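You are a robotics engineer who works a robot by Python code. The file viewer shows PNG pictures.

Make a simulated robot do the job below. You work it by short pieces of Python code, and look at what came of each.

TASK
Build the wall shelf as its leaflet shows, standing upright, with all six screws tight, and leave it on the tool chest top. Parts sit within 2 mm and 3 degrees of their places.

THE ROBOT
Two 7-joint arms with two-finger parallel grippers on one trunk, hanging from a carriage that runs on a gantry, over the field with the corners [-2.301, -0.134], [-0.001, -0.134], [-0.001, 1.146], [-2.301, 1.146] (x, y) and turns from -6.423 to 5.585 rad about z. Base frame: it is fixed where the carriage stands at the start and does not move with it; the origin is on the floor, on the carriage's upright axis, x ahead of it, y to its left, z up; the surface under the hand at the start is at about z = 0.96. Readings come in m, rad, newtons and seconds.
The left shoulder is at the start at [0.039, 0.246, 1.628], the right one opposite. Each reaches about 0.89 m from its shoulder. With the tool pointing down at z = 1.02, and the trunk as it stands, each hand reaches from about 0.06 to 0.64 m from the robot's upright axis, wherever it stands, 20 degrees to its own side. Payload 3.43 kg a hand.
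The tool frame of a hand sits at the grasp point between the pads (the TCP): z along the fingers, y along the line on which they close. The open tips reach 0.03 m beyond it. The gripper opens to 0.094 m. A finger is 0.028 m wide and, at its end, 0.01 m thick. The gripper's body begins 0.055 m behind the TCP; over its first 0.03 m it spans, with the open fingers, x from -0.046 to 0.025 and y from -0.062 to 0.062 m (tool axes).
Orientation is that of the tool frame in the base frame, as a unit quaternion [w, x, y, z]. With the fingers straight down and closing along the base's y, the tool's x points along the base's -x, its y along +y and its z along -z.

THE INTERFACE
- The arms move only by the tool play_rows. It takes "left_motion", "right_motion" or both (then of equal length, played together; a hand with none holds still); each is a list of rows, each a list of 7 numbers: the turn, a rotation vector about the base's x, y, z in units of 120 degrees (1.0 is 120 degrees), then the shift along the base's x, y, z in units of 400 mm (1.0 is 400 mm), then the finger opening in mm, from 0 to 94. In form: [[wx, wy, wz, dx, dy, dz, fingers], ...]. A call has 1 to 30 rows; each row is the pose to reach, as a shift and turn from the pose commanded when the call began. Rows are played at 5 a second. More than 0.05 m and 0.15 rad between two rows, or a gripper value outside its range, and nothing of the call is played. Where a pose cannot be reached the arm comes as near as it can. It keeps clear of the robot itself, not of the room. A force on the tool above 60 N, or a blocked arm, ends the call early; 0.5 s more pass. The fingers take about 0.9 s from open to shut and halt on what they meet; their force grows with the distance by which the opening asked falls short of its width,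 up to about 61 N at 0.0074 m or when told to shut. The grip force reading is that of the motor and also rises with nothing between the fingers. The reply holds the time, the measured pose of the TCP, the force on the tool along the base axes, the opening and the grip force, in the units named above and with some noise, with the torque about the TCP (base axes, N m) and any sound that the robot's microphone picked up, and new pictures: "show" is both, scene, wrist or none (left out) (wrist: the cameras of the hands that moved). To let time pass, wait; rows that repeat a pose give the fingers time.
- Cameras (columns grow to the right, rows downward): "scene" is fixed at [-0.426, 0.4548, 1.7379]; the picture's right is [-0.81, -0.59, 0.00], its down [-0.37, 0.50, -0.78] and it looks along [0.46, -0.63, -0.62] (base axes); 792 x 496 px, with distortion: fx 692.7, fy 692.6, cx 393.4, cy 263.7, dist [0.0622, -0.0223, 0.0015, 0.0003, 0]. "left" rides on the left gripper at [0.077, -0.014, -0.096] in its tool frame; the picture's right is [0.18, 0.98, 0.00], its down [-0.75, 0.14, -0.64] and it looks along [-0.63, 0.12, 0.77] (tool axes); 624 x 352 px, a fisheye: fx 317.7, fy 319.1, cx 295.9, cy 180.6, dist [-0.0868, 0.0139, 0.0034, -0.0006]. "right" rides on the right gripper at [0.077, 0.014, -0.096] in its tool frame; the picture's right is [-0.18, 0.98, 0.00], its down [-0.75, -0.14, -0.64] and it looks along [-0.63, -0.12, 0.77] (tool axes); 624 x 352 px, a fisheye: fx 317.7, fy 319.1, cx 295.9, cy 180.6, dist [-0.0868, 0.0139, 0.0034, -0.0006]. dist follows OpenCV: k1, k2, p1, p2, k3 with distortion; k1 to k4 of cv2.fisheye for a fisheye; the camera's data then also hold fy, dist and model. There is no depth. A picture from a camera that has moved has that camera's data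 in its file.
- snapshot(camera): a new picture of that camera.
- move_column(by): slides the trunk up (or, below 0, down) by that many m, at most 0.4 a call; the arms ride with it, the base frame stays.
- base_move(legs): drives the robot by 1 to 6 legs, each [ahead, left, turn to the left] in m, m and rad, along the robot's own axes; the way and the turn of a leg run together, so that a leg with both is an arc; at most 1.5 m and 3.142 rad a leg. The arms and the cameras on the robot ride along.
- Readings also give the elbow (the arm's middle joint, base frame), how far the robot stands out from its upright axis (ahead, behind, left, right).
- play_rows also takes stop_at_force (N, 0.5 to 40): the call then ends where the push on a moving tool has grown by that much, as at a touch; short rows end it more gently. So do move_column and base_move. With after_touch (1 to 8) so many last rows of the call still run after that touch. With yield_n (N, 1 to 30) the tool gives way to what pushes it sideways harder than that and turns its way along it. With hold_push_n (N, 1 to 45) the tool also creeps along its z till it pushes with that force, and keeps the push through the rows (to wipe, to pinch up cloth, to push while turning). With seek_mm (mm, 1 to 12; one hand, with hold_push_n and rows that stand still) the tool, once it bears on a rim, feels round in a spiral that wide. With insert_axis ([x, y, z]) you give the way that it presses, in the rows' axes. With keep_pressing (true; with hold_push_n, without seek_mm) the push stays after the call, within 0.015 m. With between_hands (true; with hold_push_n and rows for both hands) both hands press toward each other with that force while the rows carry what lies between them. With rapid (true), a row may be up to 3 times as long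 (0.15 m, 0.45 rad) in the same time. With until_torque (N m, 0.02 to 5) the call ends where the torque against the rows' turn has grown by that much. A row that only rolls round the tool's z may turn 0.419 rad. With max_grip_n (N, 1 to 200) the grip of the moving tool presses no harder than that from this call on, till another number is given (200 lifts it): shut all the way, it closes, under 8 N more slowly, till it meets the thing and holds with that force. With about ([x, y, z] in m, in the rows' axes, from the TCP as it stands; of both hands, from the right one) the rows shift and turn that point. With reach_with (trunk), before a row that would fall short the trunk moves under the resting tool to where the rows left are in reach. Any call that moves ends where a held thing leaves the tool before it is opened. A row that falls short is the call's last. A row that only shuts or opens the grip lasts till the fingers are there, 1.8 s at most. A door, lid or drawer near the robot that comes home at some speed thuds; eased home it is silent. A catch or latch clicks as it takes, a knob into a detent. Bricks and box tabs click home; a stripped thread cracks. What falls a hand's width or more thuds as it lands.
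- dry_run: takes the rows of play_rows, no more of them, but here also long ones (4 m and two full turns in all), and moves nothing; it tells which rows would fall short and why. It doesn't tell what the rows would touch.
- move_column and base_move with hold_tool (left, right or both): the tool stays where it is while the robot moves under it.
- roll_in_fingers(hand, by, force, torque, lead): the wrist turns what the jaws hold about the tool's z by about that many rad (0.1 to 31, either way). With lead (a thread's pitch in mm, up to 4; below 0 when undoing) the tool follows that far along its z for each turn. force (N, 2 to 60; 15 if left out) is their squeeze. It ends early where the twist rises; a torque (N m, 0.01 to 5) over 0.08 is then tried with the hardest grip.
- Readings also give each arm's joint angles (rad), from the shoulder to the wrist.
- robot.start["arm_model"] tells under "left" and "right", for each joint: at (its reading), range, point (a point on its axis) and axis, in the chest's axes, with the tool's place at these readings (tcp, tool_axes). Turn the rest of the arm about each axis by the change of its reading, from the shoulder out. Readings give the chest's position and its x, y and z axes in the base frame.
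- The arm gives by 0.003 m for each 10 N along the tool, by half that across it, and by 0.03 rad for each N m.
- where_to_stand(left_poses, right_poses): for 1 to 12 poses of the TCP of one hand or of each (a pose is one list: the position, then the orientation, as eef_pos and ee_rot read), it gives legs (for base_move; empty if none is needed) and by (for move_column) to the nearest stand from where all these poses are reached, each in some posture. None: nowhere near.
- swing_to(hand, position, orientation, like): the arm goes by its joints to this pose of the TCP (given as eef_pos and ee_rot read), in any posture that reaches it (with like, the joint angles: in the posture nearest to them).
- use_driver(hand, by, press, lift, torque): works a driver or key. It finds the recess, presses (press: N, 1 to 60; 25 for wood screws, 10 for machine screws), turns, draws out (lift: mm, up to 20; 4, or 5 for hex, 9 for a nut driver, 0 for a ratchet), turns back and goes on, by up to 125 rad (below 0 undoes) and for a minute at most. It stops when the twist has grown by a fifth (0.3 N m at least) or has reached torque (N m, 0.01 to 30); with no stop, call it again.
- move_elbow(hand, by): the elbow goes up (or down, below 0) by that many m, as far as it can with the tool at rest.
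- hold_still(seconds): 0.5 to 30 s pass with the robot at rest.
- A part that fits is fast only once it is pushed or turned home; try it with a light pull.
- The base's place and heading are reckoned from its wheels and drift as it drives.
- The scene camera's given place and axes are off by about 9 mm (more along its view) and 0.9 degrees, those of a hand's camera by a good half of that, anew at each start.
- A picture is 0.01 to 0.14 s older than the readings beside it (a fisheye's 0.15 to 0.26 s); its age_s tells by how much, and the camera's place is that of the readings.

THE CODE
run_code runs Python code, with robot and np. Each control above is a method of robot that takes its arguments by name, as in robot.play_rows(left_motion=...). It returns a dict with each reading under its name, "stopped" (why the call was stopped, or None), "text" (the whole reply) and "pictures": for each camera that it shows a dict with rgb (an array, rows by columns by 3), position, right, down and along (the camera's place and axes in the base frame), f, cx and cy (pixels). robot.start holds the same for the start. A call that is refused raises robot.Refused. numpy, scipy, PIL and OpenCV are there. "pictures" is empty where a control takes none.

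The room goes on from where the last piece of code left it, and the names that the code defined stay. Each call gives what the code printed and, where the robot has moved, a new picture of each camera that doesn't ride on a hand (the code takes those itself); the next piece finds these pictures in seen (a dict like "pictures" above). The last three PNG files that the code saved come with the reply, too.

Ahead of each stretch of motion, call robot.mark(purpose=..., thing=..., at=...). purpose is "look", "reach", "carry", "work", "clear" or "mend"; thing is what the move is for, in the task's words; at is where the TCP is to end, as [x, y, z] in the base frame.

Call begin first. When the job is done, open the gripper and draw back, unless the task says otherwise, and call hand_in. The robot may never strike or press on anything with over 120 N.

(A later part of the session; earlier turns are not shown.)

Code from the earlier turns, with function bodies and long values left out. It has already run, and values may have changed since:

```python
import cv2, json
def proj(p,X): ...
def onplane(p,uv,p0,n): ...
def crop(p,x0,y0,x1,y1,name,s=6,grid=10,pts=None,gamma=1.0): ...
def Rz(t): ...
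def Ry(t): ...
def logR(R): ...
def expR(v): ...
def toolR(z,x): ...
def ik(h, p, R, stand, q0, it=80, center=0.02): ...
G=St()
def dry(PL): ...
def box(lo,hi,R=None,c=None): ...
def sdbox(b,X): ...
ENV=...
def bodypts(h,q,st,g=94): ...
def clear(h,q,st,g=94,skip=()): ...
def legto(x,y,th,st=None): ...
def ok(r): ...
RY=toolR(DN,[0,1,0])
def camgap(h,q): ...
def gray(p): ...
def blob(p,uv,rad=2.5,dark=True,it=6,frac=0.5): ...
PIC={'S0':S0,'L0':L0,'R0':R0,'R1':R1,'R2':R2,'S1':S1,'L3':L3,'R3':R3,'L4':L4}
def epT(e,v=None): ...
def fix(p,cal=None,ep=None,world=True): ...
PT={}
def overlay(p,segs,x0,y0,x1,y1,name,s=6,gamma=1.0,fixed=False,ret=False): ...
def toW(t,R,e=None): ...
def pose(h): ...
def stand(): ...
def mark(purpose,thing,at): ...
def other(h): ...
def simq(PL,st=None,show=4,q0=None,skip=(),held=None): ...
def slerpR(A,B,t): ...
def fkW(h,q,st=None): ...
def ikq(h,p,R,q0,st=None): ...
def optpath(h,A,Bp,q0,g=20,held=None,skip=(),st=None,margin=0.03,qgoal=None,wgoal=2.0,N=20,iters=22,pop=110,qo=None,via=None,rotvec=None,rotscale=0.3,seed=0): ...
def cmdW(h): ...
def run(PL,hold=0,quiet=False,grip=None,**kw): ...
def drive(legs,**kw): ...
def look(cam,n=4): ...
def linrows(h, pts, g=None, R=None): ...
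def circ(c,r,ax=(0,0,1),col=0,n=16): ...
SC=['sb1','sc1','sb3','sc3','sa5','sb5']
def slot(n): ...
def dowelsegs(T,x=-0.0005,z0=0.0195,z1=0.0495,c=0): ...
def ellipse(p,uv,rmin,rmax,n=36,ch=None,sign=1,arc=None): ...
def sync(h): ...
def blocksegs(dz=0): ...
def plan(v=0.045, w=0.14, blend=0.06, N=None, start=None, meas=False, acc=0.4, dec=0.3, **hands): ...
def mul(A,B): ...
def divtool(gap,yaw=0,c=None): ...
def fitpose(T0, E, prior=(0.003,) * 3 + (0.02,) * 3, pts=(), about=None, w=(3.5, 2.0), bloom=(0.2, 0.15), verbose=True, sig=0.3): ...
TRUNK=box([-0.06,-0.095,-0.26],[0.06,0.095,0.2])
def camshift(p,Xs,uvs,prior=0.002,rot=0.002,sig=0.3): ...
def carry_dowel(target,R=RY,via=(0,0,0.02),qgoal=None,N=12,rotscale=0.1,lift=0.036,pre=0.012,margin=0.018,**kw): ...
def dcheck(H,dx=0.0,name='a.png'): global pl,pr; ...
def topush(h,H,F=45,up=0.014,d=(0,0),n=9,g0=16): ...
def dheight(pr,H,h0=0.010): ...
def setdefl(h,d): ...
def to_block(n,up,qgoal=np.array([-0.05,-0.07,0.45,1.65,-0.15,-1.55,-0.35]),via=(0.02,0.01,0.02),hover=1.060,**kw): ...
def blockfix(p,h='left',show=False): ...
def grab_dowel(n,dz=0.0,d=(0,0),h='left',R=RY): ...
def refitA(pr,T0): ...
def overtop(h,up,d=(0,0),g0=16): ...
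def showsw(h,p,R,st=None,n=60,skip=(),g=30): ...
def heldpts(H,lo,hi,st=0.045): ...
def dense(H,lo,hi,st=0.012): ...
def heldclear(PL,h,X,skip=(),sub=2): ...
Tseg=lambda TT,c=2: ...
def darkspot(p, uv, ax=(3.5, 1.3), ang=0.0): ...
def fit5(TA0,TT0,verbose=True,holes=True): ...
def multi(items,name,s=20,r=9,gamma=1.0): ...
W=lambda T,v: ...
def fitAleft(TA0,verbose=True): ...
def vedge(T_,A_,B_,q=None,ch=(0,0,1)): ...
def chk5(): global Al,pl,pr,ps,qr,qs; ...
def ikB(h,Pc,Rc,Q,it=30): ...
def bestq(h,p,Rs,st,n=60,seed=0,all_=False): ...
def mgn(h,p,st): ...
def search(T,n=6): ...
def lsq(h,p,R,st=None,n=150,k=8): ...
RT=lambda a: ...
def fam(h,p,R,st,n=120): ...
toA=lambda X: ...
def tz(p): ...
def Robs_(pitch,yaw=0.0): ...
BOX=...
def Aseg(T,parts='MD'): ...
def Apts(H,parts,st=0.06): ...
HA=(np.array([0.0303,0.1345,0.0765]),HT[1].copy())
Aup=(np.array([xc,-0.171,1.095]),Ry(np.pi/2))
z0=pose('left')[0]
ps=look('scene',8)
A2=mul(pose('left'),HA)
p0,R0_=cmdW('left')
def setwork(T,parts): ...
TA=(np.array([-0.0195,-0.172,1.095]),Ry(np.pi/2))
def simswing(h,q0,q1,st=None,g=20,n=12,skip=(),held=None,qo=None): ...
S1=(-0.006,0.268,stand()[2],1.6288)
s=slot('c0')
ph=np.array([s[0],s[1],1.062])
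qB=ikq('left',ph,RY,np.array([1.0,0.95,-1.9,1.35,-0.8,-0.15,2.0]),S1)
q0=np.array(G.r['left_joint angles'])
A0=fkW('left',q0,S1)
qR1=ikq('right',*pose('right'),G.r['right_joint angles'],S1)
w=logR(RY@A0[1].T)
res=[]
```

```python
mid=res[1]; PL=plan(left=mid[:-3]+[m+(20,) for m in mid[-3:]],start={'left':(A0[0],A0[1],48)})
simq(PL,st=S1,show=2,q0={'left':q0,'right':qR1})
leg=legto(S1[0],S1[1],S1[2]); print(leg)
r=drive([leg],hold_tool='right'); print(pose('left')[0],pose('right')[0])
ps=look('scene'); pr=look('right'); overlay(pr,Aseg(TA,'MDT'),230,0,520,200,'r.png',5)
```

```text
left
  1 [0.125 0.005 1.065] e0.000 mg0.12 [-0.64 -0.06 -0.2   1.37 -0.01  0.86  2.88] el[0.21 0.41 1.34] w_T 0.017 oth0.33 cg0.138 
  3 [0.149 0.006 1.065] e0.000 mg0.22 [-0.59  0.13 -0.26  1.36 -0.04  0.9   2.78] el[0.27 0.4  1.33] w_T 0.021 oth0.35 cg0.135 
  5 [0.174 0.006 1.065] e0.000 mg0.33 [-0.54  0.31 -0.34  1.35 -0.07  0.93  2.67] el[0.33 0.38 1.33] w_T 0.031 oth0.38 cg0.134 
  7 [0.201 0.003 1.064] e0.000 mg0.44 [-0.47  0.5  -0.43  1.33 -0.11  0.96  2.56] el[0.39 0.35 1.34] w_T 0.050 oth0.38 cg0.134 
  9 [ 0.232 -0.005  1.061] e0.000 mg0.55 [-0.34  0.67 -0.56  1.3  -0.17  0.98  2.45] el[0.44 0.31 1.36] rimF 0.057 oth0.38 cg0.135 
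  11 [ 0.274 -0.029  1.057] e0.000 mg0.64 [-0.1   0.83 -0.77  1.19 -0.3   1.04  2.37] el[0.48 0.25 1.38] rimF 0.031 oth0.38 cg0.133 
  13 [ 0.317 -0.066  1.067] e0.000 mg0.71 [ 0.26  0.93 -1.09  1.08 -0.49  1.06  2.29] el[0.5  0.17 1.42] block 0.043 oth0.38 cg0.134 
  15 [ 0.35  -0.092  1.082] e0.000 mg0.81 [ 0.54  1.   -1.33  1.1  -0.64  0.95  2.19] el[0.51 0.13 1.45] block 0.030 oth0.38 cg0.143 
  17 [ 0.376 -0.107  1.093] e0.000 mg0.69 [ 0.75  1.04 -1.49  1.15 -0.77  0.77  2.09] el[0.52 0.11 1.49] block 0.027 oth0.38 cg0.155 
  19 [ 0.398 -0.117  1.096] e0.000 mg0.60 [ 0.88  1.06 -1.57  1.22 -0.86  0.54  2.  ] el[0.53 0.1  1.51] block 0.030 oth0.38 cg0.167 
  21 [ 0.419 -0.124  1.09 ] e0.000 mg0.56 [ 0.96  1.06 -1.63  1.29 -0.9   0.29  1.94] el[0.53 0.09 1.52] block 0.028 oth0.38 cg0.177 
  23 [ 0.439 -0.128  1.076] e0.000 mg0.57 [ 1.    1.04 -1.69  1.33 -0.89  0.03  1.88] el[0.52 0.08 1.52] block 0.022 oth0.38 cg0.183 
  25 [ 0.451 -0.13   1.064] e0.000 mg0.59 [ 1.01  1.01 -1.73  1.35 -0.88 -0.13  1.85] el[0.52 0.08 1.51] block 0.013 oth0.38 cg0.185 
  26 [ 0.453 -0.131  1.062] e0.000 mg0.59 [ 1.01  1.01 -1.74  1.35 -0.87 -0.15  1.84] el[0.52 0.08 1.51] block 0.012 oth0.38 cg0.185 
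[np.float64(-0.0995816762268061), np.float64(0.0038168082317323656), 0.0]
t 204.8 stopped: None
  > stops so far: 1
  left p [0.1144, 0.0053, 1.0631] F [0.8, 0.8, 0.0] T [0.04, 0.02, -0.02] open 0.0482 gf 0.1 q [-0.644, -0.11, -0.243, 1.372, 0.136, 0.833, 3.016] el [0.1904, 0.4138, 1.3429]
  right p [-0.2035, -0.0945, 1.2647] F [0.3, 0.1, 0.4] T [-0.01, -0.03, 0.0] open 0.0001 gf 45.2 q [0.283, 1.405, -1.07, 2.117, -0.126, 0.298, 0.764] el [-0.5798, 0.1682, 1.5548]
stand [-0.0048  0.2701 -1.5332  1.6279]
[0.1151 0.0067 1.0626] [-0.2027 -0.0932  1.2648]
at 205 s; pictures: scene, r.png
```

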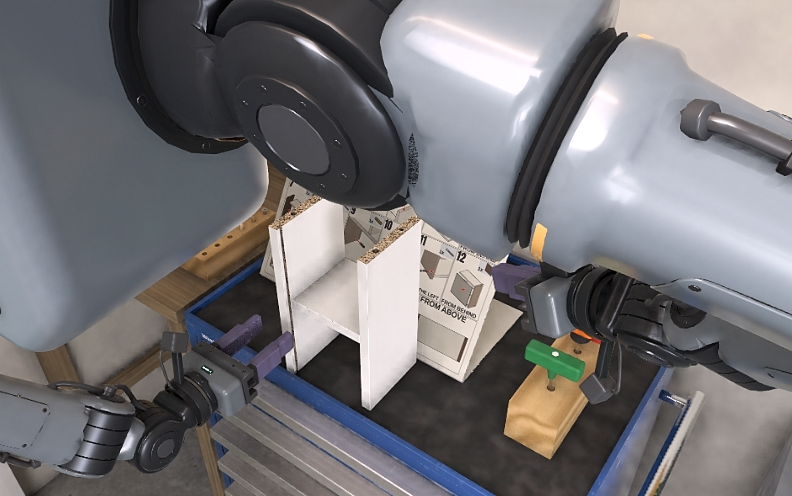

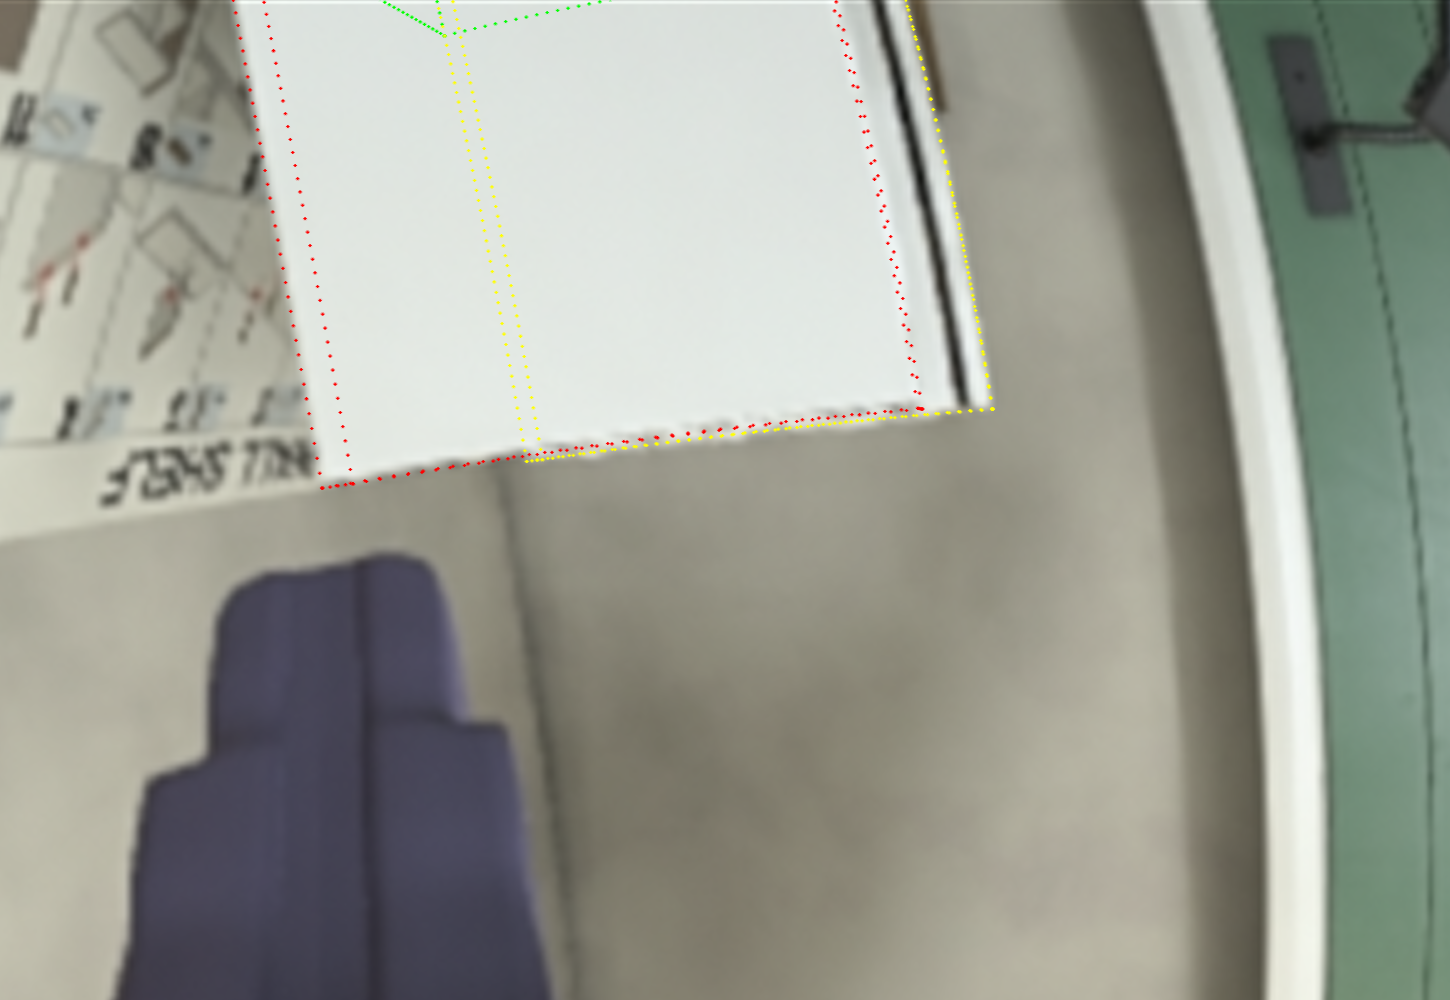

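```python
sync('left'); q0=np.array(G.r['left_joint angles']).clip(-2.99,2.99); A0=cmdW('left'); w=logR(RY@A0[1].T); rv=w if w[1]<0 else w*(1-2*np.pi/np.linalg.norm(w))
mid=optpath('left',A0,(ph,RY),q0,34,None,margin=0.03,qgoal=qB,wgoal=1.5,N=24,via=(0.05,0.05,0.03),rotscale=0.5,rotvec=rv,iters=36)
PL=plan(left=mid[:-3]+[m+(20,) for m in mid[-3:]]); simq(PL,show=3); dry(PL)
```

```text
opt cost 10.11 min clear 0.021 q end [ 0.99  1.01 -1.7   1.34 -0.89 -0.16  1.83]
left
  2 [0.136 0.005 1.06 ] e0.000 mg0.10 [-0.59  0.06 -0.3   1.34  0.12  0.88  2.9 ] el[0.25 0.4  1.33] w_T 0.017 oth0.34 cg0.136 
  5 [0.17  0.002 1.055] e0.000 mg0.29 [-0.51  0.31 -0.42  1.32  0.1   0.91  2.71] el[0.33 0.38 1.33] w_T 0.025 oth0.38 cg0.135 
  8 [ 0.206 -0.003  1.05 ] e0.000 mg0.50 [-0.41  0.55 -0.56  1.32  0.08  0.9   2.51] el[0.4  0.34 1.35] rimF 0.046 oth0.38 cg0.139 
  11 [ 0.253 -0.015  1.046] e0.000 mg0.69 [-0.24  0.79 -0.74  1.3  -0.01  0.88  2.31] el[0.47 0.29 1.38] rimF 0.036 oth0.38 cg0.144 
  14 [ 0.326 -0.063  1.064] e0.000 mg0.81 [ 0.25  0.98 -1.11  1.15 -0.38  0.99  2.19] el[0.51 0.18 1.42] block 0.045 oth0.38 cg0.140 
  17 [ 0.373 -0.099  1.088] e0.000 mg0.78 [ 0.67  1.06 -1.44  1.18 -0.69  0.79  2.03] el[0.53 0.13 1.48] block 0.025 oth0.38 cg0.156 
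  20 [ 0.407 -0.118  1.095] e0.000 mg0.59 [ 0.9   1.07 -1.57  1.27 -0.87  0.43  1.91] el[0.53 0.1  1.51] block 0.031 oth0.38 cg0.172 
  23 [ 0.437 -0.129  1.081] e0.000 mg0.55 [ 0.99  1.04 -1.66  1.34 -0.92  0.04  1.85] el[0.53 0.09 1.52] block 0.027 oth0.38 cg0.183 
  26 [ 0.453 -0.131  1.062] e0.000 mg0.58 [ 0.99  1.01 -1.71  1.34 -0.89 -0.16  1.84] el[0.52 0.08 1.51] block 0.012 oth0.38 cg0.185 
27 rows; dry: left hand would fall short: row 27 (row 27: the arm would meet the robot's body; short by 0.002 m and 2.618 rad; another posture of the arm reaches the last pose; with reach_with the robot looks for a place from which the rows are in reach)
at 205 s; pictures: scene
```

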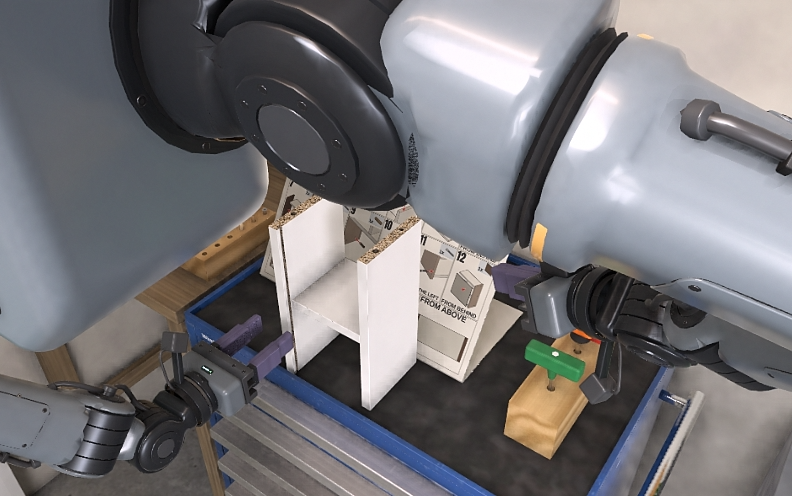

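```python
def torows(S,P0):
    Re=epT(G.epoch)[0]; out=[]; prev=np.zeros(3)
    for s in S:
        w=logR(s[1]@P0[1].T); a=np.linalg.norm(w)
        if a>1.5:
            w2=w*(1-2*np.pi/a)
            if np.linalg.norm(w2-prev)<np.linalg.norm(w-prev): w=w2
        prev=w; out.append([float(x) for x in np.r_[Re.T@w/(2*np.pi/3),Re.T@(s[0]-P0[0])/0.4,min(94,max(0,s[2]))]])
    return out
print(np.round(torows(PL['left'][1],PL['left'][0])[-4:],3)); dry(PL)
```

```text
[[-0.062 -0.986 -1.019  0.807 -0.335  0.046 24.505]
 [-0.03  -1.028 -1.043  0.827 -0.338  0.022 20.   ]
 [-0.008 -1.054 -1.056  0.84  -0.339  0.005 20.   ]
 [ 0.    -1.063 -1.061  0.845 -0.34  -0.001 20.   ]]
27 rows; dry: every row is in reach
at 205 s; pictures: scene
```

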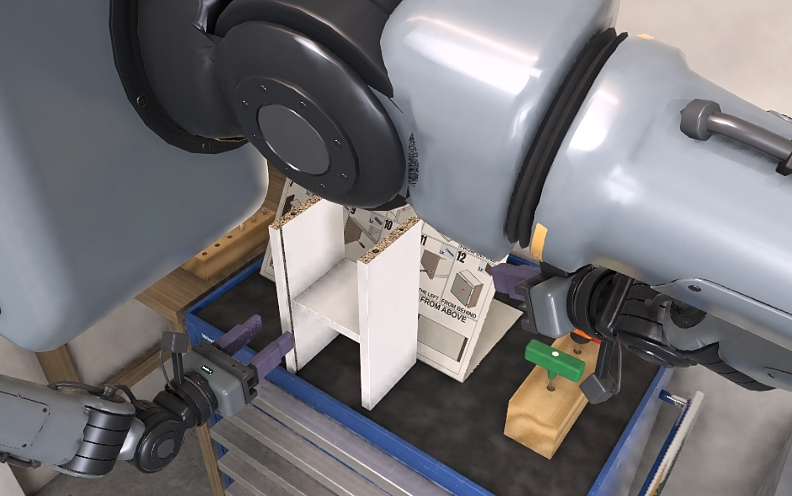

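```python
mark('reach','dowel',[s[0],s[1],1.038]); r=ok(run(PL,hold=2))
pl=look('left'); overlay(pl,blocksegs(),120,0,420,220,'l.png',4)
```

```text
t 210.6 stopped: None
  > left_mean force: [-0.47, -0.07, 0.43]
  > right_mean force: [0.37, -0.04, -0.22]
  > left joints allow a turn about the tool's z of: [5.061, -1.396]
  > stops so far: 1
  left p [0.4522, -0.1296, 1.0629] F [-0.5, -0.1, -0.3] T [0.02, -0.01, -0.02] open 0.0203 gf 0.1 q [0.878, 1.012, -1.527, 1.332, -0.946, -0.209, 1.777] el [0.5193, 0.0938, 1.4962]
  pose left [ 0.452  -0.1299  1.0621] err [-0.6  0.6  0.1  1.3  0.   0.4]
at 211 s; pictures: scene, l.png
```

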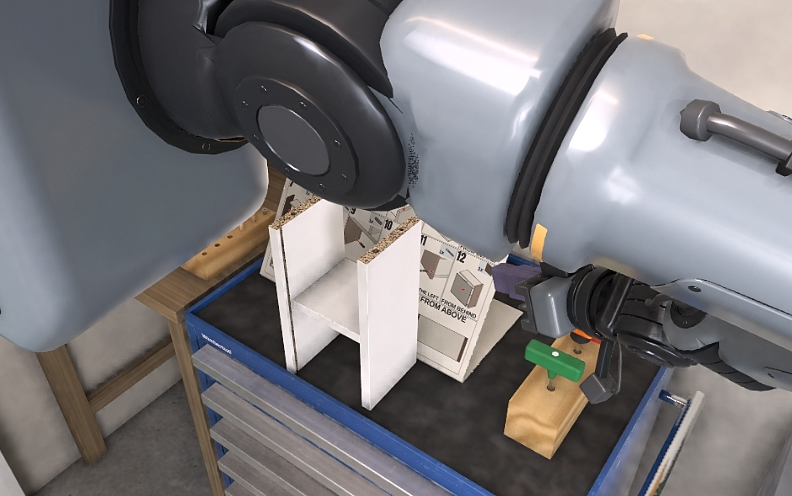

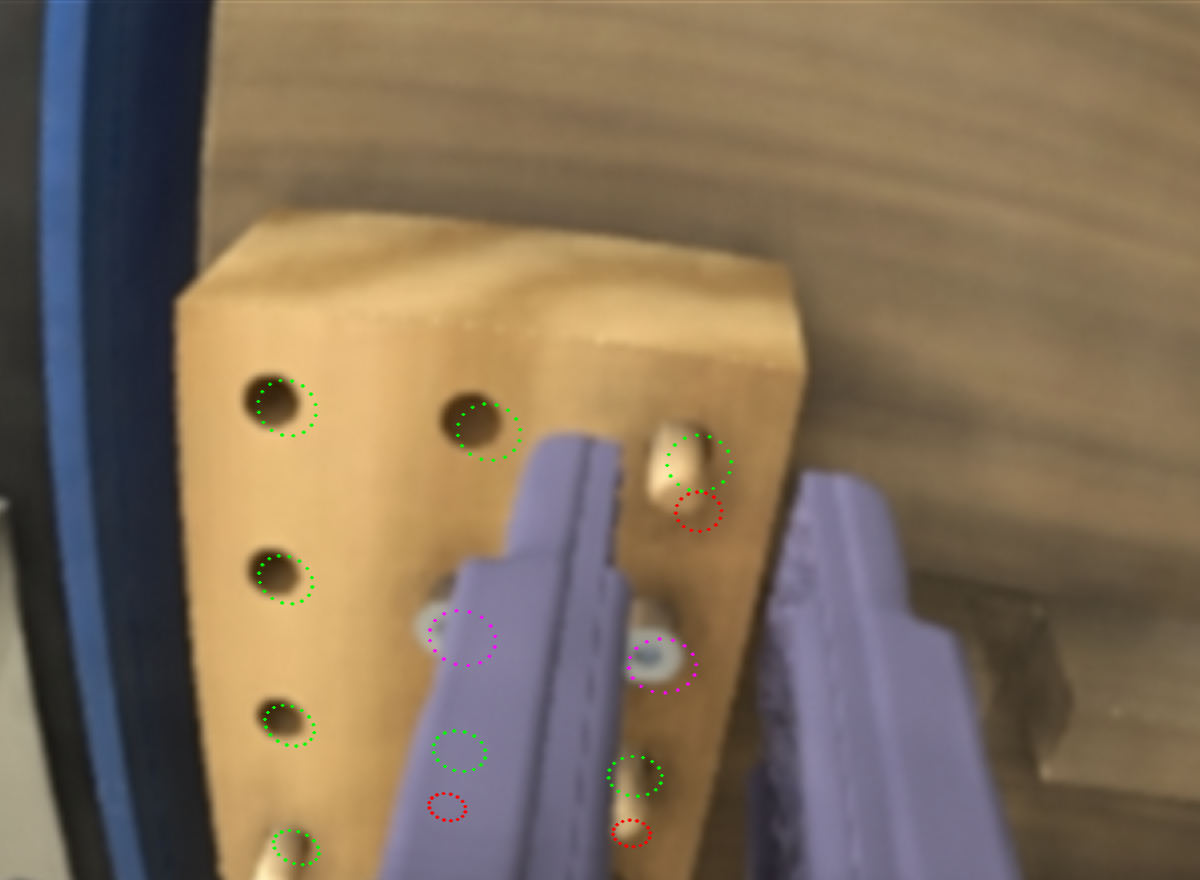

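```python
def blockfix(p,h='left',show=False):
    q=fix(p); g=gray(p); a=np.clip(p['rgb'],0,255).astype(np.float32); wood=(a[...,0]-a[...,2])/(a[...,0]+a[...,2]+1)
    gs=cv2.GaussianBlur(g,(0,0),2.5)/cv2.GaussianBlur(g,(0,0),10); sw=cv2.GaussianBlur(wood,(0,0),2.0)
    C=[(np.r_[slot(n)[:2],1.006],0) for n in G.empty]+[(PT[n],1) for n in SC if n[1:] not in G.empty]
    C=[(X,k,proj(q,X)[0],0.0046*319/np.linalg.norm(X-q['position'])) for X,k in C]; C=[c for c in C if 14<c[2][0]<610 and 14<c[2][1]<235]
    sm=lambda im,u:cv2.remap(im,np.float32(u[...,0]).reshape(1,-1),np.float32(u[...,1]).reshape(1,-1),cv2.INTER_LINEAR,borderMode=cv2.BORDER_REPLICATE)[0]
    ring=np.array([[np.cos(t),np.sin(t)] for t in np.linspace(0,6.28,12,endpoint=False)])
    good=lambda u,rp:np.sort(sm(wood,u+ring*rp*1.7))[1]>0.12
    D=np.stack(np.meshgrid(np.arange(-14,14.1),np.arange(-14,14.1)),-1).reshape(-1,2); sc=sum(np.clip(1-sm(gs,c[2]+D),0,None)*(sm(sw,c[2]+D)>0.1) for c in C if c[1]==0); d0=D[np.argmax(sc)]
    Xs=[];uvs=[]
    for X,k,u,rp in C:
        u=u+d0*rp/np.mean([c[3] for c in C])
        if not good(u,rp) or u[1]<rp: continue
        try: c,ax=ellipse(p,blob(p,u,rp*1.3) if k==0 else u,rp*0.5,rp*1.45,ch=None if k==0 else (-1,0,1.3),sign=1 if k==0 else -1)
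        except Exception: continue
        if np.linalg.norm(c-u)<4 and 0.7<max(ax)/(2*rp)<1.3 and min(ax)/max(ax)>0.55: Xs.append(X); uvs.append(c)
    print(len(Xs),'marks',d0); x=camshift(p,np.array(Xs),np.array(uvs),prior=0.003,sig=0.4); T=toW(*p['tool']); return T[0]+x[:3]+np.cross(x[3:],T[0]-q['position']),expR(x[3:])@T[1]
pt,Rt=blockfix(pl); print(pt)
r=grab_dowel('c0',dz=-0.0005)
```

```text
4 marks [-4. -3.]
shift [ 2.67 -0.52  0.93 -0.13 -0.43 -2.21] sd [0.43 0.57 0.89 1.96 1.98 1.84] res [ 0.4  0.6  0.3 -0.2 -0.2 -0.2 -0.7 -0.2]
[ 0.4545 -0.1305  1.063 ]
4 marks [-4. -3.]
shift [ 2.67 -0.51  0.93 -0.13 -0.43 -2.2 ] sd [0.43 0.57 0.89 1.96 1.98 1.84] res [ 0.4  0.6  0.3 -0.2 -0.2 -0.2 -0.7 -0.2]
true [ 0.4545 -0.1305  1.063 ] [ 0.0012 -0.0004 -0.0018]
5 marks [-5. -2.]
shift [ 2.92 -0.43  0.17 -0.07 -0.61 -2.63] sd [0.36 0.49 0.66 1.94 1.96 1.79] res [ 0.4  0.5  0.4 -0.2 -0.2 -0.2 -0.7 -0.2 -0.1  0.1]
gripped 0.0058 true [ 0.4533 -0.1311  1.038 ] [ 0.0023  0.0011 -0.0027] dowel tip in tool [ 0.0005 -0.0007  0.0483] F [0.2, -0.3, 0.2]
at 212 s; pictures: scene
```

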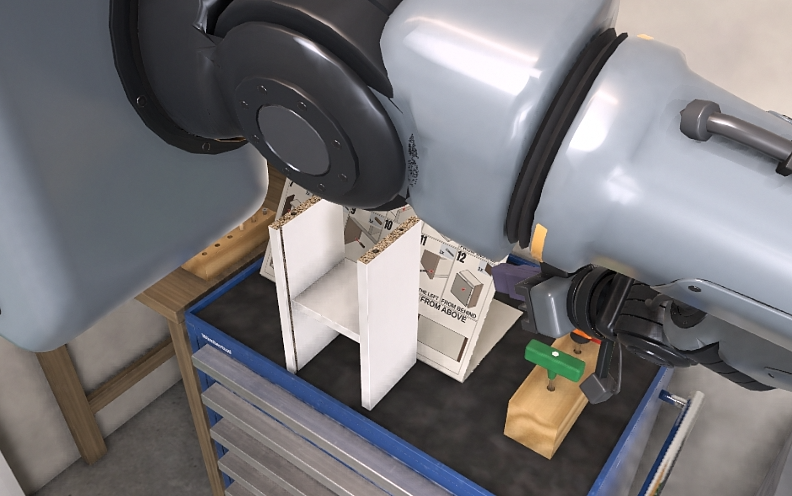

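```python
ps=look('scene',8); pr=look('right'); qs=fix(ps); qr=fix(pr); PIC['S60']=ps
def Eup_scene(qs): return [(qs,[-.12,.117,.0075],[-.02,.117,.0075]),(qs,[.02,.117,.0075],[.125,.117,.0075]),(qs,[.135,.01,-.0075],[.135,.11,-.0075]),(qs,[-.12,0,-.0075],[.12,0,-.0075]),(qs,[-.12,.13,.1415],[.10,.13,.1415]),(qs,[.135,.03,.1265],[.135,.115,.1265]),(qs,[.0075,.117,.02],[.0075,.117,.115])]
def Eup_right(qr): return [(qr,[-.13,0,-.0075],[-.03,0,-.0075]),(qr,[-.135,.005,-.0075],[-.135,.03,-.0075],{'n':8}),(qr,[-.13,.13,.1265],[-.03,.13,.1265])]
TA=fitpose(TA,Eup_scene(qs),prior=(0.003,0.003,0.0005,0.002,0.002,0.02),about=(0,0.06,0.067)); print(TA[0],logR(TA[1]@Ry(-np.pi/2)))
TAr=fitpose(TA,Eup_right(qr),prior=(0.001,0.003,0.003,0.003,0.003,0.003),about=(-0.135,0.06,0.067)); print(TAr[0])
toA=lambda T,X:(X-T[0])@T[1]
for uv in[(377.5,231.8),(293.4,207.6),(403.5,214.5)]:
    b=blob(ps,uv,3.0); print(b,toA(TA,onplane(qs,[b],W(TA,[-.135,0,0]),TA[1][:,0]))*1000)
overlay(ps,Aseg(TA,'MT'),260,185,430,275,'s.png',8)
```

```text
fit d(mm,mrad) [-0.73  0.43 -0.15 -0.3  -0.76 -4.05] sd [0.55 0.7  0.54 1.77 1.57 3.56] bloom -0.22 [(14, -0.02, 0.17), (14, 0.03, 0.05), (14, -0.0, 0.12), (14, 0.12, 0.27), (14, -0.13, 0.09), (14, 0.03, 0.1), (11, -0.25, 0.35)]
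[-0.0205 -0.1713  1.0948] [-0.0003 -0.0008 -0.004 ]
fit d(mm,mrad) [ 0.44 -0.41 -0.76  0.07 -0.24 -0.87] sd [0.97 0.34 0.35 2.68 2.98 3.1 ] bloom 0.15 [(13, 0.08, 0.23), (8, -0.02, 0.2), (14, -0.05, 0.13)]
[-0.0201 -0.1716  1.094 ]
[379.4022 234.0057] [[-135.       61.1718   14.9436]]
[293.2904 213.5316] [[-135.       92.1281  131.8909]]
[398.03   211.2451] [[-135.        6.3149   25.7167]]
at 212 s; pictures: s.png
```

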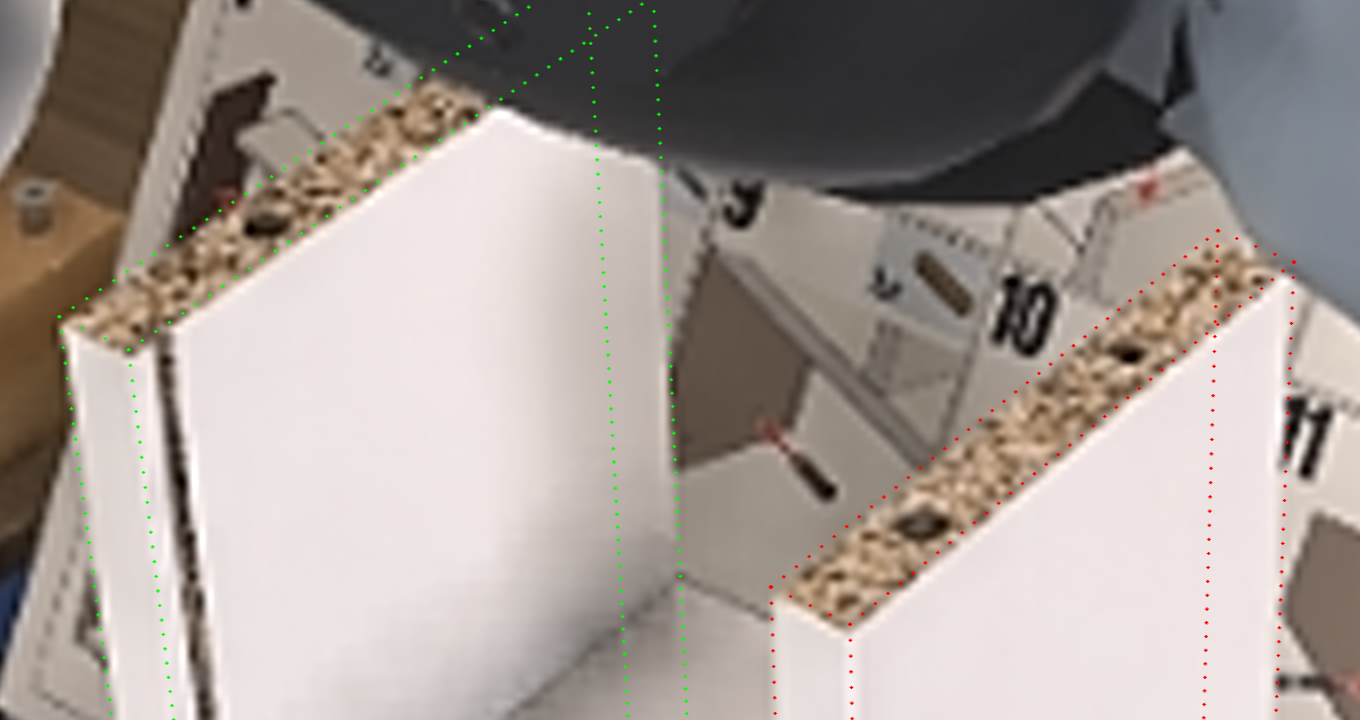

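```python
for uv in[(375.0,250.5),(293.2,212.8),(401,229.2)]:
    print(uv,toA(TA,onplane(qs,[uv],W(TA,[-.135,0,0]),TA[1][:,0]))*1000)
print('corners',toA(TA,onplane(qs,[(366.3,263.3),(356.6,259.2),(276.2,229.3),(267.8,225.3),(421.3,219.3)],W(TA,[-.135,0,0]),TA[1][:,0]))*1000)
setwork(TA,'MDT'); HTd=W(TA,[-.135,0.091,0.134]); HMd=W(TA,[-.135,0.08775,0]); print(HTd,HMd)
RI=toolR([0,0,-1],[1,1,0]); G.dw[1]=0.0003; G.held['left']=np.array([G.dw,G.dw-[0,0,0.012]])
tg=HTd+[0,0,0.007]-RI@G.dw; lsq('left',tg,RI,k=4)
PL=carry_dowel(tg,R=RI,via=(0.06,0.0,0.08),qgoal=np.array([1.8,0.42,-2.15,2.1,-1.05,0,2.4]),wgoal=1.0,N=16,rotscale=0.25,margin=0.025); simq(PL,show=2); dry(PL)
```

```text
(375.0, 250.5) [[-135.       91.4337   -1.1704]]
(293.2, 212.8) [[-135.       90.9564  133.1232]]
(401, 229.2) [[-135.       36.6341   -0.7999]]
corners [[-135.      117.4131   -7.9778]
 [-135.      118.1285    6.1518]
 [-135.      130.8819  125.3268]
 [-135.      130.9062  139.853 ]
 [-135.        3.262    -9.1281]]
[ 0.1138 -0.0808  1.2299] [-0.0202 -0.0835  1.2298]
    [ 1.82  0.4  -2.12  2.14 -1.07 -0.04  2.41] mg 0.37 cg 0.185 el [ 0.36 -0.07  1.69]
    [ 1.51  0.51 -1.76  2.11 -1.4  -0.16  2.34] mg 0.06 cg 0.186 el [ 0.39 -0.07  1.6 ]
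    [ 2.16  0.09 -2.54  2.18 -0.54  0.08  2.57] mg 0.02 cg 0.181 el [ 0.27 -0.06  1.79]
opt cost 7.37 min clear 0.033 q end [ 1.66  0.48 -1.9   2.14 -1.29 -0.08  2.38]
left
  1 [ 0.453 -0.131  1.067] e0.000 mg0.51 [ 0.88  1.02 -1.52  1.34 -0.96 -0.21  1.77] el[0.52 0.09 1.5 ] block 0.017 oth0.38 cg0.185 | held block -0.001
  3 [ 0.472 -0.106  1.135] e0.000 mg0.42 [ 0.94  1.22 -1.48  1.58 -1.04 -0.18  1.77] el[0.55 0.13 1.54] block 0.085 oth0.38 cg0.185 | held block 0.067
  5 [ 0.494 -0.07   1.212] e0.000 mg0.35 [ 1.    1.45 -1.43  1.8  -1.12 -0.09  1.72] el[0.58 0.19 1.59] block 0.167 oth0.38 cg0.184 | held block 0.152
  7 [ 0.507 -0.026  1.287] e0.000 mg0.34 [ 1.05  1.72 -1.37  1.99 -1.13  0.08  1.63] el[0.58 0.27 1.64] rack 0.226 oth0.38 cg0.183 | held rack 0.228
  9 [0.486 0.025 1.331] e0.000 mg0.32 [ 1.09  2.03 -1.47  2.19 -0.87  0.28  1.52] el[0.56 0.36 1.69] rack 0.285 oth0.38 cg0.181 | held rack 0.290
  11 [0.422 0.037 1.305] e0.000 mg0.21 [ 1.15  2.11 -1.8   2.3  -0.48  0.27  1.46] el[0.54 0.39 1.68] w_T 0.283 oth0.38 cg0.182 | held block 0.280
  13 [0.351 0.003 1.266] e0.000 mg0.21 [ 1.22  1.9  -2.06  2.31 -0.2   0.11  1.47] el[0.57 0.33 1.64] w_T 0.203 oth0.38 cg0.183 | held w_T 0.204
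  15 [ 0.288 -0.055  1.247] e0.000 mg0.25 [ 1.27  1.59 -2.07  2.27 -0.21 -0.09  1.63] el[0.58 0.24 1.61] w_T 0.136 oth0.38 cg0.184 | held w_T 0.140
  17 [ 0.228 -0.107  1.254] e0.000 mg0.31 [ 1.41  1.26 -1.95  2.21 -0.58 -0.21  1.9 ] el[0.56 0.12 1.59] w_T 0.075 oth0.37 cg0.186 | held w_T 0.083
  19 [ 0.182 -0.115  1.271] e0.000 mg0.34 [ 1.53  0.97 -1.91  2.17 -0.92 -0.21  2.12] el[0.51 0.03 1.61] w_T 0.035 oth0.31 cg0.188 | held w_T 0.044
  21 [ 0.139 -0.097  1.287] e0.000 mg0.29 [ 1.61  0.67 -1.89  2.16 -1.17 -0.16  2.3 ] el[ 0.44 -0.04  1.63] w_T 0.027 oth0.27 cg0.187 | held w_T 0.013
  23 [ 0.113 -0.081  1.293] e0.000 mg0.17 [ 1.64  0.49 -1.89  2.13 -1.29 -0.1   2.37] el[ 0.39 -0.07  1.64] w_T 0.031 oth0.23 cg0.186 | held w_T 0.013
  24 [ 0.113 -0.081  1.285] e0.000 mg0.18 [ 1.63  0.48 -1.9   2.12 -1.28 -0.11  2.36] el[ 0.38 -0.07  1.64] w_T 0.023 oth0.23 cg0.186 | held w_T 0.005
25 rows; dry: every row is in reach
at 212 s; pictures: scene
```

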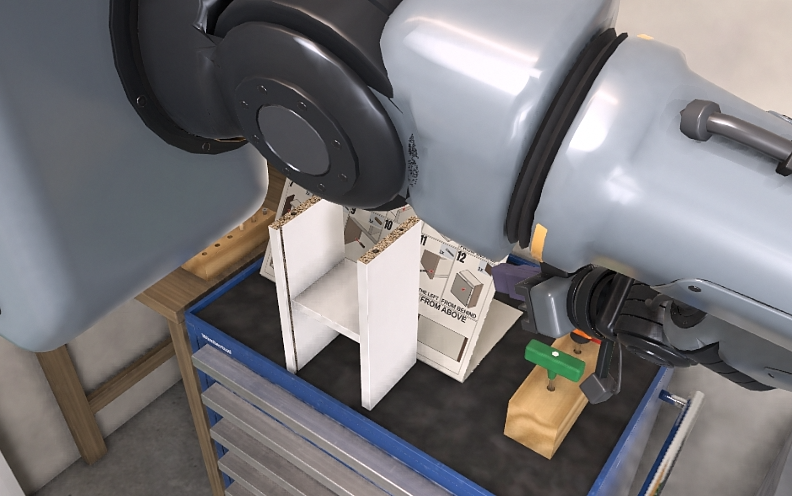

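```python
HTd=W(TA,[-.135,0.090,0.134]); HMd=W(TA,[-.135,0.090,0]); tg=HTd+[0,0,0.007]-RI@G.dw
PLd=carry_dowel(tg,R=RI,via=(0.04,0.0,0.06),qgoal=None,N=14,rotscale=0.15,margin=0.025); simq(PLd,show=3); dry(PLd)
p0,R0_=cmdW('left'); qa=ikq('left',p0+[0,0,0.04],R0_,G.r['left_joint angles']); qb=ikq('left',tg+[0,0,0.025],RI,np.array([1.82,0.4,-2.12,2.14,-1.07,-0.04,2.41])); simswing('left',qa,qb,g=8,held=G.held['left'])
```

```text
opt cost 7.17 min clear 0.039 q end [ 1.63  0.49 -1.86  2.13 -1.32 -0.09  2.37]
left
  2 [ 0.463 -0.12   1.094] e0.000 mg0.46 [ 0.91  1.1  -1.51  1.43 -1.01 -0.2   1.77] el[0.54 0.11 1.52] block 0.044 oth0.38 cg0.185 | held block 0.026
  5 [ 0.509 -0.061  1.202] e0.000 mg0.30 [ 1.01  1.42 -1.45  1.74 -1.17 -0.09  1.65] el[0.58 0.18 1.59] block 0.159 oth0.38 cg0.184 | held block 0.149
  8 [0.531 0.015 1.305] e0.000 mg0.27 [ 1.08  1.82 -1.39  2.01 -1.19  0.14  1.45] el[0.58 0.3  1.66] rack 0.233 oth0.38 cg0.182 | held rack 0.234
  11 [0.437 0.053 1.29 ] e0.000 mg0.22 [ 1.15  2.08 -1.76  2.29 -0.64  0.19  1.4 ] el[0.55 0.38 1.68] block 0.282 oth0.38 cg0.183 | held block 0.274
  14 [0.326 0.011 1.234] e0.000 mg0.20 [ 1.2   1.77 -2.06  2.32 -0.29 -0.05  1.45] el[0.58 0.29 1.63] w_T 0.177 oth0.38 cg0.184 | held w_T 0.183
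  17 [ 0.228 -0.065  1.234] e0.000 mg0.28 [ 1.36  1.25 -1.93  2.23 -0.69 -0.2   1.84] el[0.56 0.12 1.59] w_T 0.074 oth0.37 cg0.186 | held w_T 0.084
  20 [ 0.147 -0.085  1.278] e0.000 mg0.28 [ 1.55  0.73 -1.86  2.17 -1.19 -0.16  2.24] el[ 0.46 -0.03  1.61] w_T 0.019 oth0.27 cg0.187 | held w_T 0.018
  23 [ 0.113 -0.082  1.285] e0.000 mg0.14 [ 1.59  0.49 -1.86  2.11 -1.32 -0.13  2.35] el[ 0.39 -0.07  1.63] w_T 0.023 oth0.23 cg0.186 | held w_T 0.005
24 rows; dry: every row is in reach
  0.00 [ 0.453 -0.131  1.078] [-0.  0. -1.] block 0.028 oth 0.38 trunk 0.07 cg 0.186 held block 0.010
  0.08 [ 0.396 -0.156  1.096] [-0.06 -0.02 -1.  ] block 0.045 oth 0.38 trunk 0.07 cg 0.186 held block 0.028
  0.17 [ 0.341 -0.174  1.118] [-0.12 -0.04 -0.99] leaf 0.055 oth 0.38 trunk 0.07 cg 0.186 held leaf 0.058
  0.25 [ 0.291 -0.185  1.142] [-0.16 -0.05 -0.99] leaf 0.051 oth 0.38 trunk 0.07 cg 0.186 held leaf 0.057
  0.33 [ 0.246 -0.189  1.167] [-0.2  -0.05 -0.98] leaf 0.060 oth 0.37 trunk 0.07 cg 0.186 held leaf 0.066
  0.42 [ 0.206 -0.186  1.192] [-0.22 -0.04 -0.97] w_T 0.043 oth 0.33 trunk 0.07 cg 0.186 held w_T 0.074
  0.50 [ 0.172 -0.179  1.216] [-0.23 -0.03 -0.97] w_T 0.025 oth 0.30 trunk 0.07 cg 0.186 held w_T 0.039
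  0.58 [ 0.145 -0.167  1.238] [-0.22 -0.02 -0.97] w_T -0.001 oth 0.27 trunk 0.07 cg 0.185 held w_T 0.011
  0.67 [ 0.124 -0.152  1.257] [-0.2  -0.01 -0.98] w_T -0.004 oth 0.25 trunk 0.07 cg 0.185 held w_T -0.008
  0.75 [ 0.111 -0.135  1.273] [-0.17  0.   -0.99] w_T 0.009 oth 0.24 trunk 0.07 cg 0.185 held w_T 0.001
  0.83 [ 0.105 -0.117  1.287] [-0.13  0.01 -0.99] w_T 0.023 oth 0.23 trunk 0.07 cg 0.184 held w_T 0.009
  0.92 [ 0.106 -0.099  1.3  ] [-0.07  0.01 -1.  ] w_T 0.036 oth 0.24 trunk 0.07 cg 0.184 held w_T 0.019
  1.00 [ 0.113 -0.082  1.31 ] [-0. -0. -1.] w_T 0.048 oth 0.24 trunk 0.07 cg 0.183 held w_T 0.030
at 212 s; pictures: scene
```

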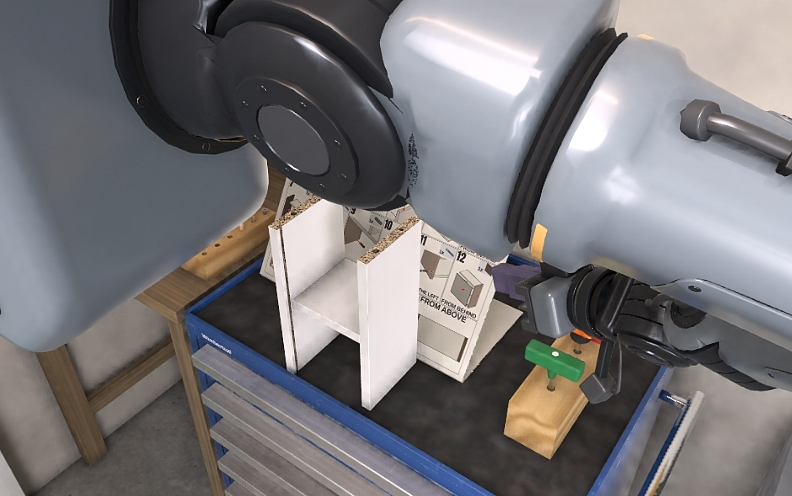

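```python
def arc_plan(h,target,R,lift=0.036,pre=0.014,mids=(),g=None):
    p0,R0_=cmdW(h); pts=[p0+[0,0,lift]]+[np.array(m) for m in mids]+[np.array(target)+[0,0,pre]]; L=np.r_[0,np.cumsum(np.linalg.norm(np.diff(pts,axis=0),axis=1))]; L/=L[-1]
    wp=[(p0+[0,0,0.02],R0_,g,0.001,0.016),(pts[0],R0_,g,0.012)]+[(p,slerpR(R0_,R,t),g,0.09) for p,t in zip(pts[1:-1],L[1:-1])]+[(pts[-1],R,g,0.012),(np.array(target),R,g)]
    return plan(**{h:wp})
PLa=arc_plan('left',tg,RI,mids=[(0.30,-0.10,1.285)]); simq(PLa,show=3); dry(PLa); heldclear(PLa,'left',G.held['left'])
for qq in([1.3,0.98,-2.15,1.37,-0.7,-0.03,1.95],[1.55,0.88,-2.45,1.37,-0.55,0.05,2.1]):
    q=ikq('left',*cmdW('left'),np.array(qq)); print(q.round(2),ik('left',*cmdW('left'),stand(),q,2,0)[3][3].round(3)); simq(PLa,show=6,q0={'left':q})
```

```text
left
  2 [ 0.437 -0.128  1.096] e0.000 mg0.44 [ 0.92  1.06 -1.5   1.47 -1.02 -0.25  1.81] el[0.53 0.1  1.51] block 0.046 oth0.38 cg0.186 | held block 0.028
  5 [ 0.359 -0.112  1.204] e0.000 mg0.15 [ 1.07  1.12 -1.45  1.87 -1.31 -0.3   1.95] el[0.54 0.09 1.55] block 0.154 oth0.38 cg0.185 | held block 0.137
  7 [ 0.296 -0.101  1.265] e0.005 mg0.00 [ 1.23  1.04 -1.47  2.07 -1.47 -0.24  2.1 ] el[0.53 0.06 1.56] w_T 0.130 oth0.38 cg0.181 | held w_T 0.170
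  8 [ 0.255 -0.096  1.283] e0.005 mg0.00 [ 1.36  0.95 -1.59  2.13 -1.47 -0.2   2.18] el[0.51 0.03 1.58] w_T 0.110 oth0.36 cg0.182 | held w_T 0.128
  11 [ 0.132 -0.084  1.298] e0.000 mg0.00 [ 1.49  0.58 -1.69  2.14 -1.47 -0.15  2.34] el[ 0.41 -0.05  1.6 ] w_T 0.036 oth0.25 cg0.183 | held w_T 0.020
  13 [ 0.113 -0.082  1.285] e0.000 mg0.01 [ 1.46  0.51 -1.71  2.1  -1.45 -0.18  2.33] el[ 0.39 -0.06  1.59] w_T 0.023 oth0.23 cg0.184 | held w_T 0.005
14 rows; dry: every row is in reach
0:block -16 1:block -9 2:block 14 3:block 46 4:block 82 5:block 118 6:block 156 7:w_T 173 8:w_T 132 9:w_T 89 10:w_T 47 11:w_T 20 12:w_T 13 13:w_T 5
[ 1.2   0.9  -2.16  1.29 -0.67 -0.01  1.99] [0.5   0.04  1.529]
left
  5 [ 0.359 -0.112  1.204] e0.000 mg0.41 [ 1.58  1.07 -2.11  1.91 -1.06 -0.17  2.05] el[0.53 0.06 1.61] block 0.154 oth0.38 cg0.187 | held block 0.137
  11 [ 0.132 -0.084  1.298] e0.000 mg0.20 [ 1.69  0.54 -1.93  2.16 -1.26 -0.08  2.37] el[ 0.4  -0.06  1.65] w_T 0.036 oth0.25 cg0.186 | held w_T 0.020
  13 [ 0.113 -0.082  1.285] e0.000 mg0.22 [ 1.66  0.47 -1.94  2.12 -1.25 -0.1   2.37] el[ 0.38 -0.07  1.64] w_T 0.023 oth0.23 cg0.186 | held w_T 0.005
[ 1.35  0.82 -2.47  1.32 -0.51  0.07  2.15] [0.485 0.013 1.55 ]
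left
  5 [ 0.359 -0.112  1.204] e0.000 mg0.08 [ 1.83  0.94 -2.49  1.93 -0.86 -0.08  2.14] el[0.51 0.04 1.66] block 0.154 oth0.38 cg0.185 | held block 0.137
  11 [ 0.132 -0.084  1.298] e0.000 mg0.34 [ 1.91  0.43 -2.2   2.18 -1.01 -0.    2.43] el[ 0.37 -0.06  1.72] w_T 0.036 oth0.25 cg0.184 | held w_T 0.020
  13 [ 0.113 -0.082  1.285] e0.000 mg0.37 [ 1.87  0.37 -2.19  2.14 -1.   -0.02  2.43] el[ 0.35 -0.07  1.71] w_T 0.023 oth0.23 cg0.184 | held w_T 0.005
at 212 s; pictures: scene
```

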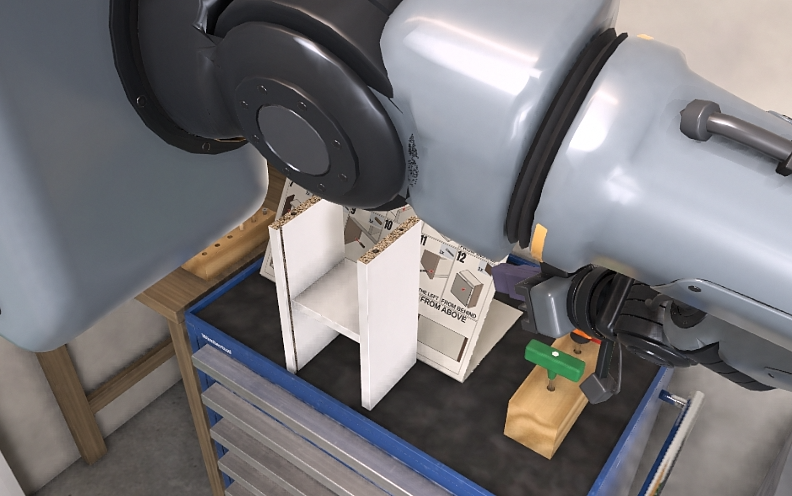

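```python
mark('carry','dowel',tg); r=ok(run(PLa,hold=2))
pl=look('left'); pr=look('right'); ps=look('scene'); T=pose('left')
overlay(pl,Aseg(TA,'T')+circ(HTd,0.004,col=1)+dowelsegs(T,G.dw[0],z1=G.dw[2],c=3),220,20,380,160,'l.png',7); crop(pr,340,60,450,130,'r.png',10)
```

```text
t 215.8 stopped: None
  > left_mean force: [-0.3, -0.03, -0.29]
  > right_mean force: [-0.11, 0.5, -0.18]
  > left joints allow a turn about the tool's z of: [5.585, -0.524]
  > stops so far: 1
  left p [0.1088, -0.0827, 1.2857] F [0.0, -0.2, 0.1] T [-0.01, -0.01, 0.0] open 0.0058 gf 61.4 q [1.691, 0.459, -1.965, 2.129, -1.216, -0.087, 2.388] el [0.3781, -0.0709, 1.6536]
  pose left [ 0.1096 -0.0818  1.286 ] err [-3.6  0.2  0.9 -0.8  6.5  7.4]
at 216 s; pictures: scene, l.png, r.png
```

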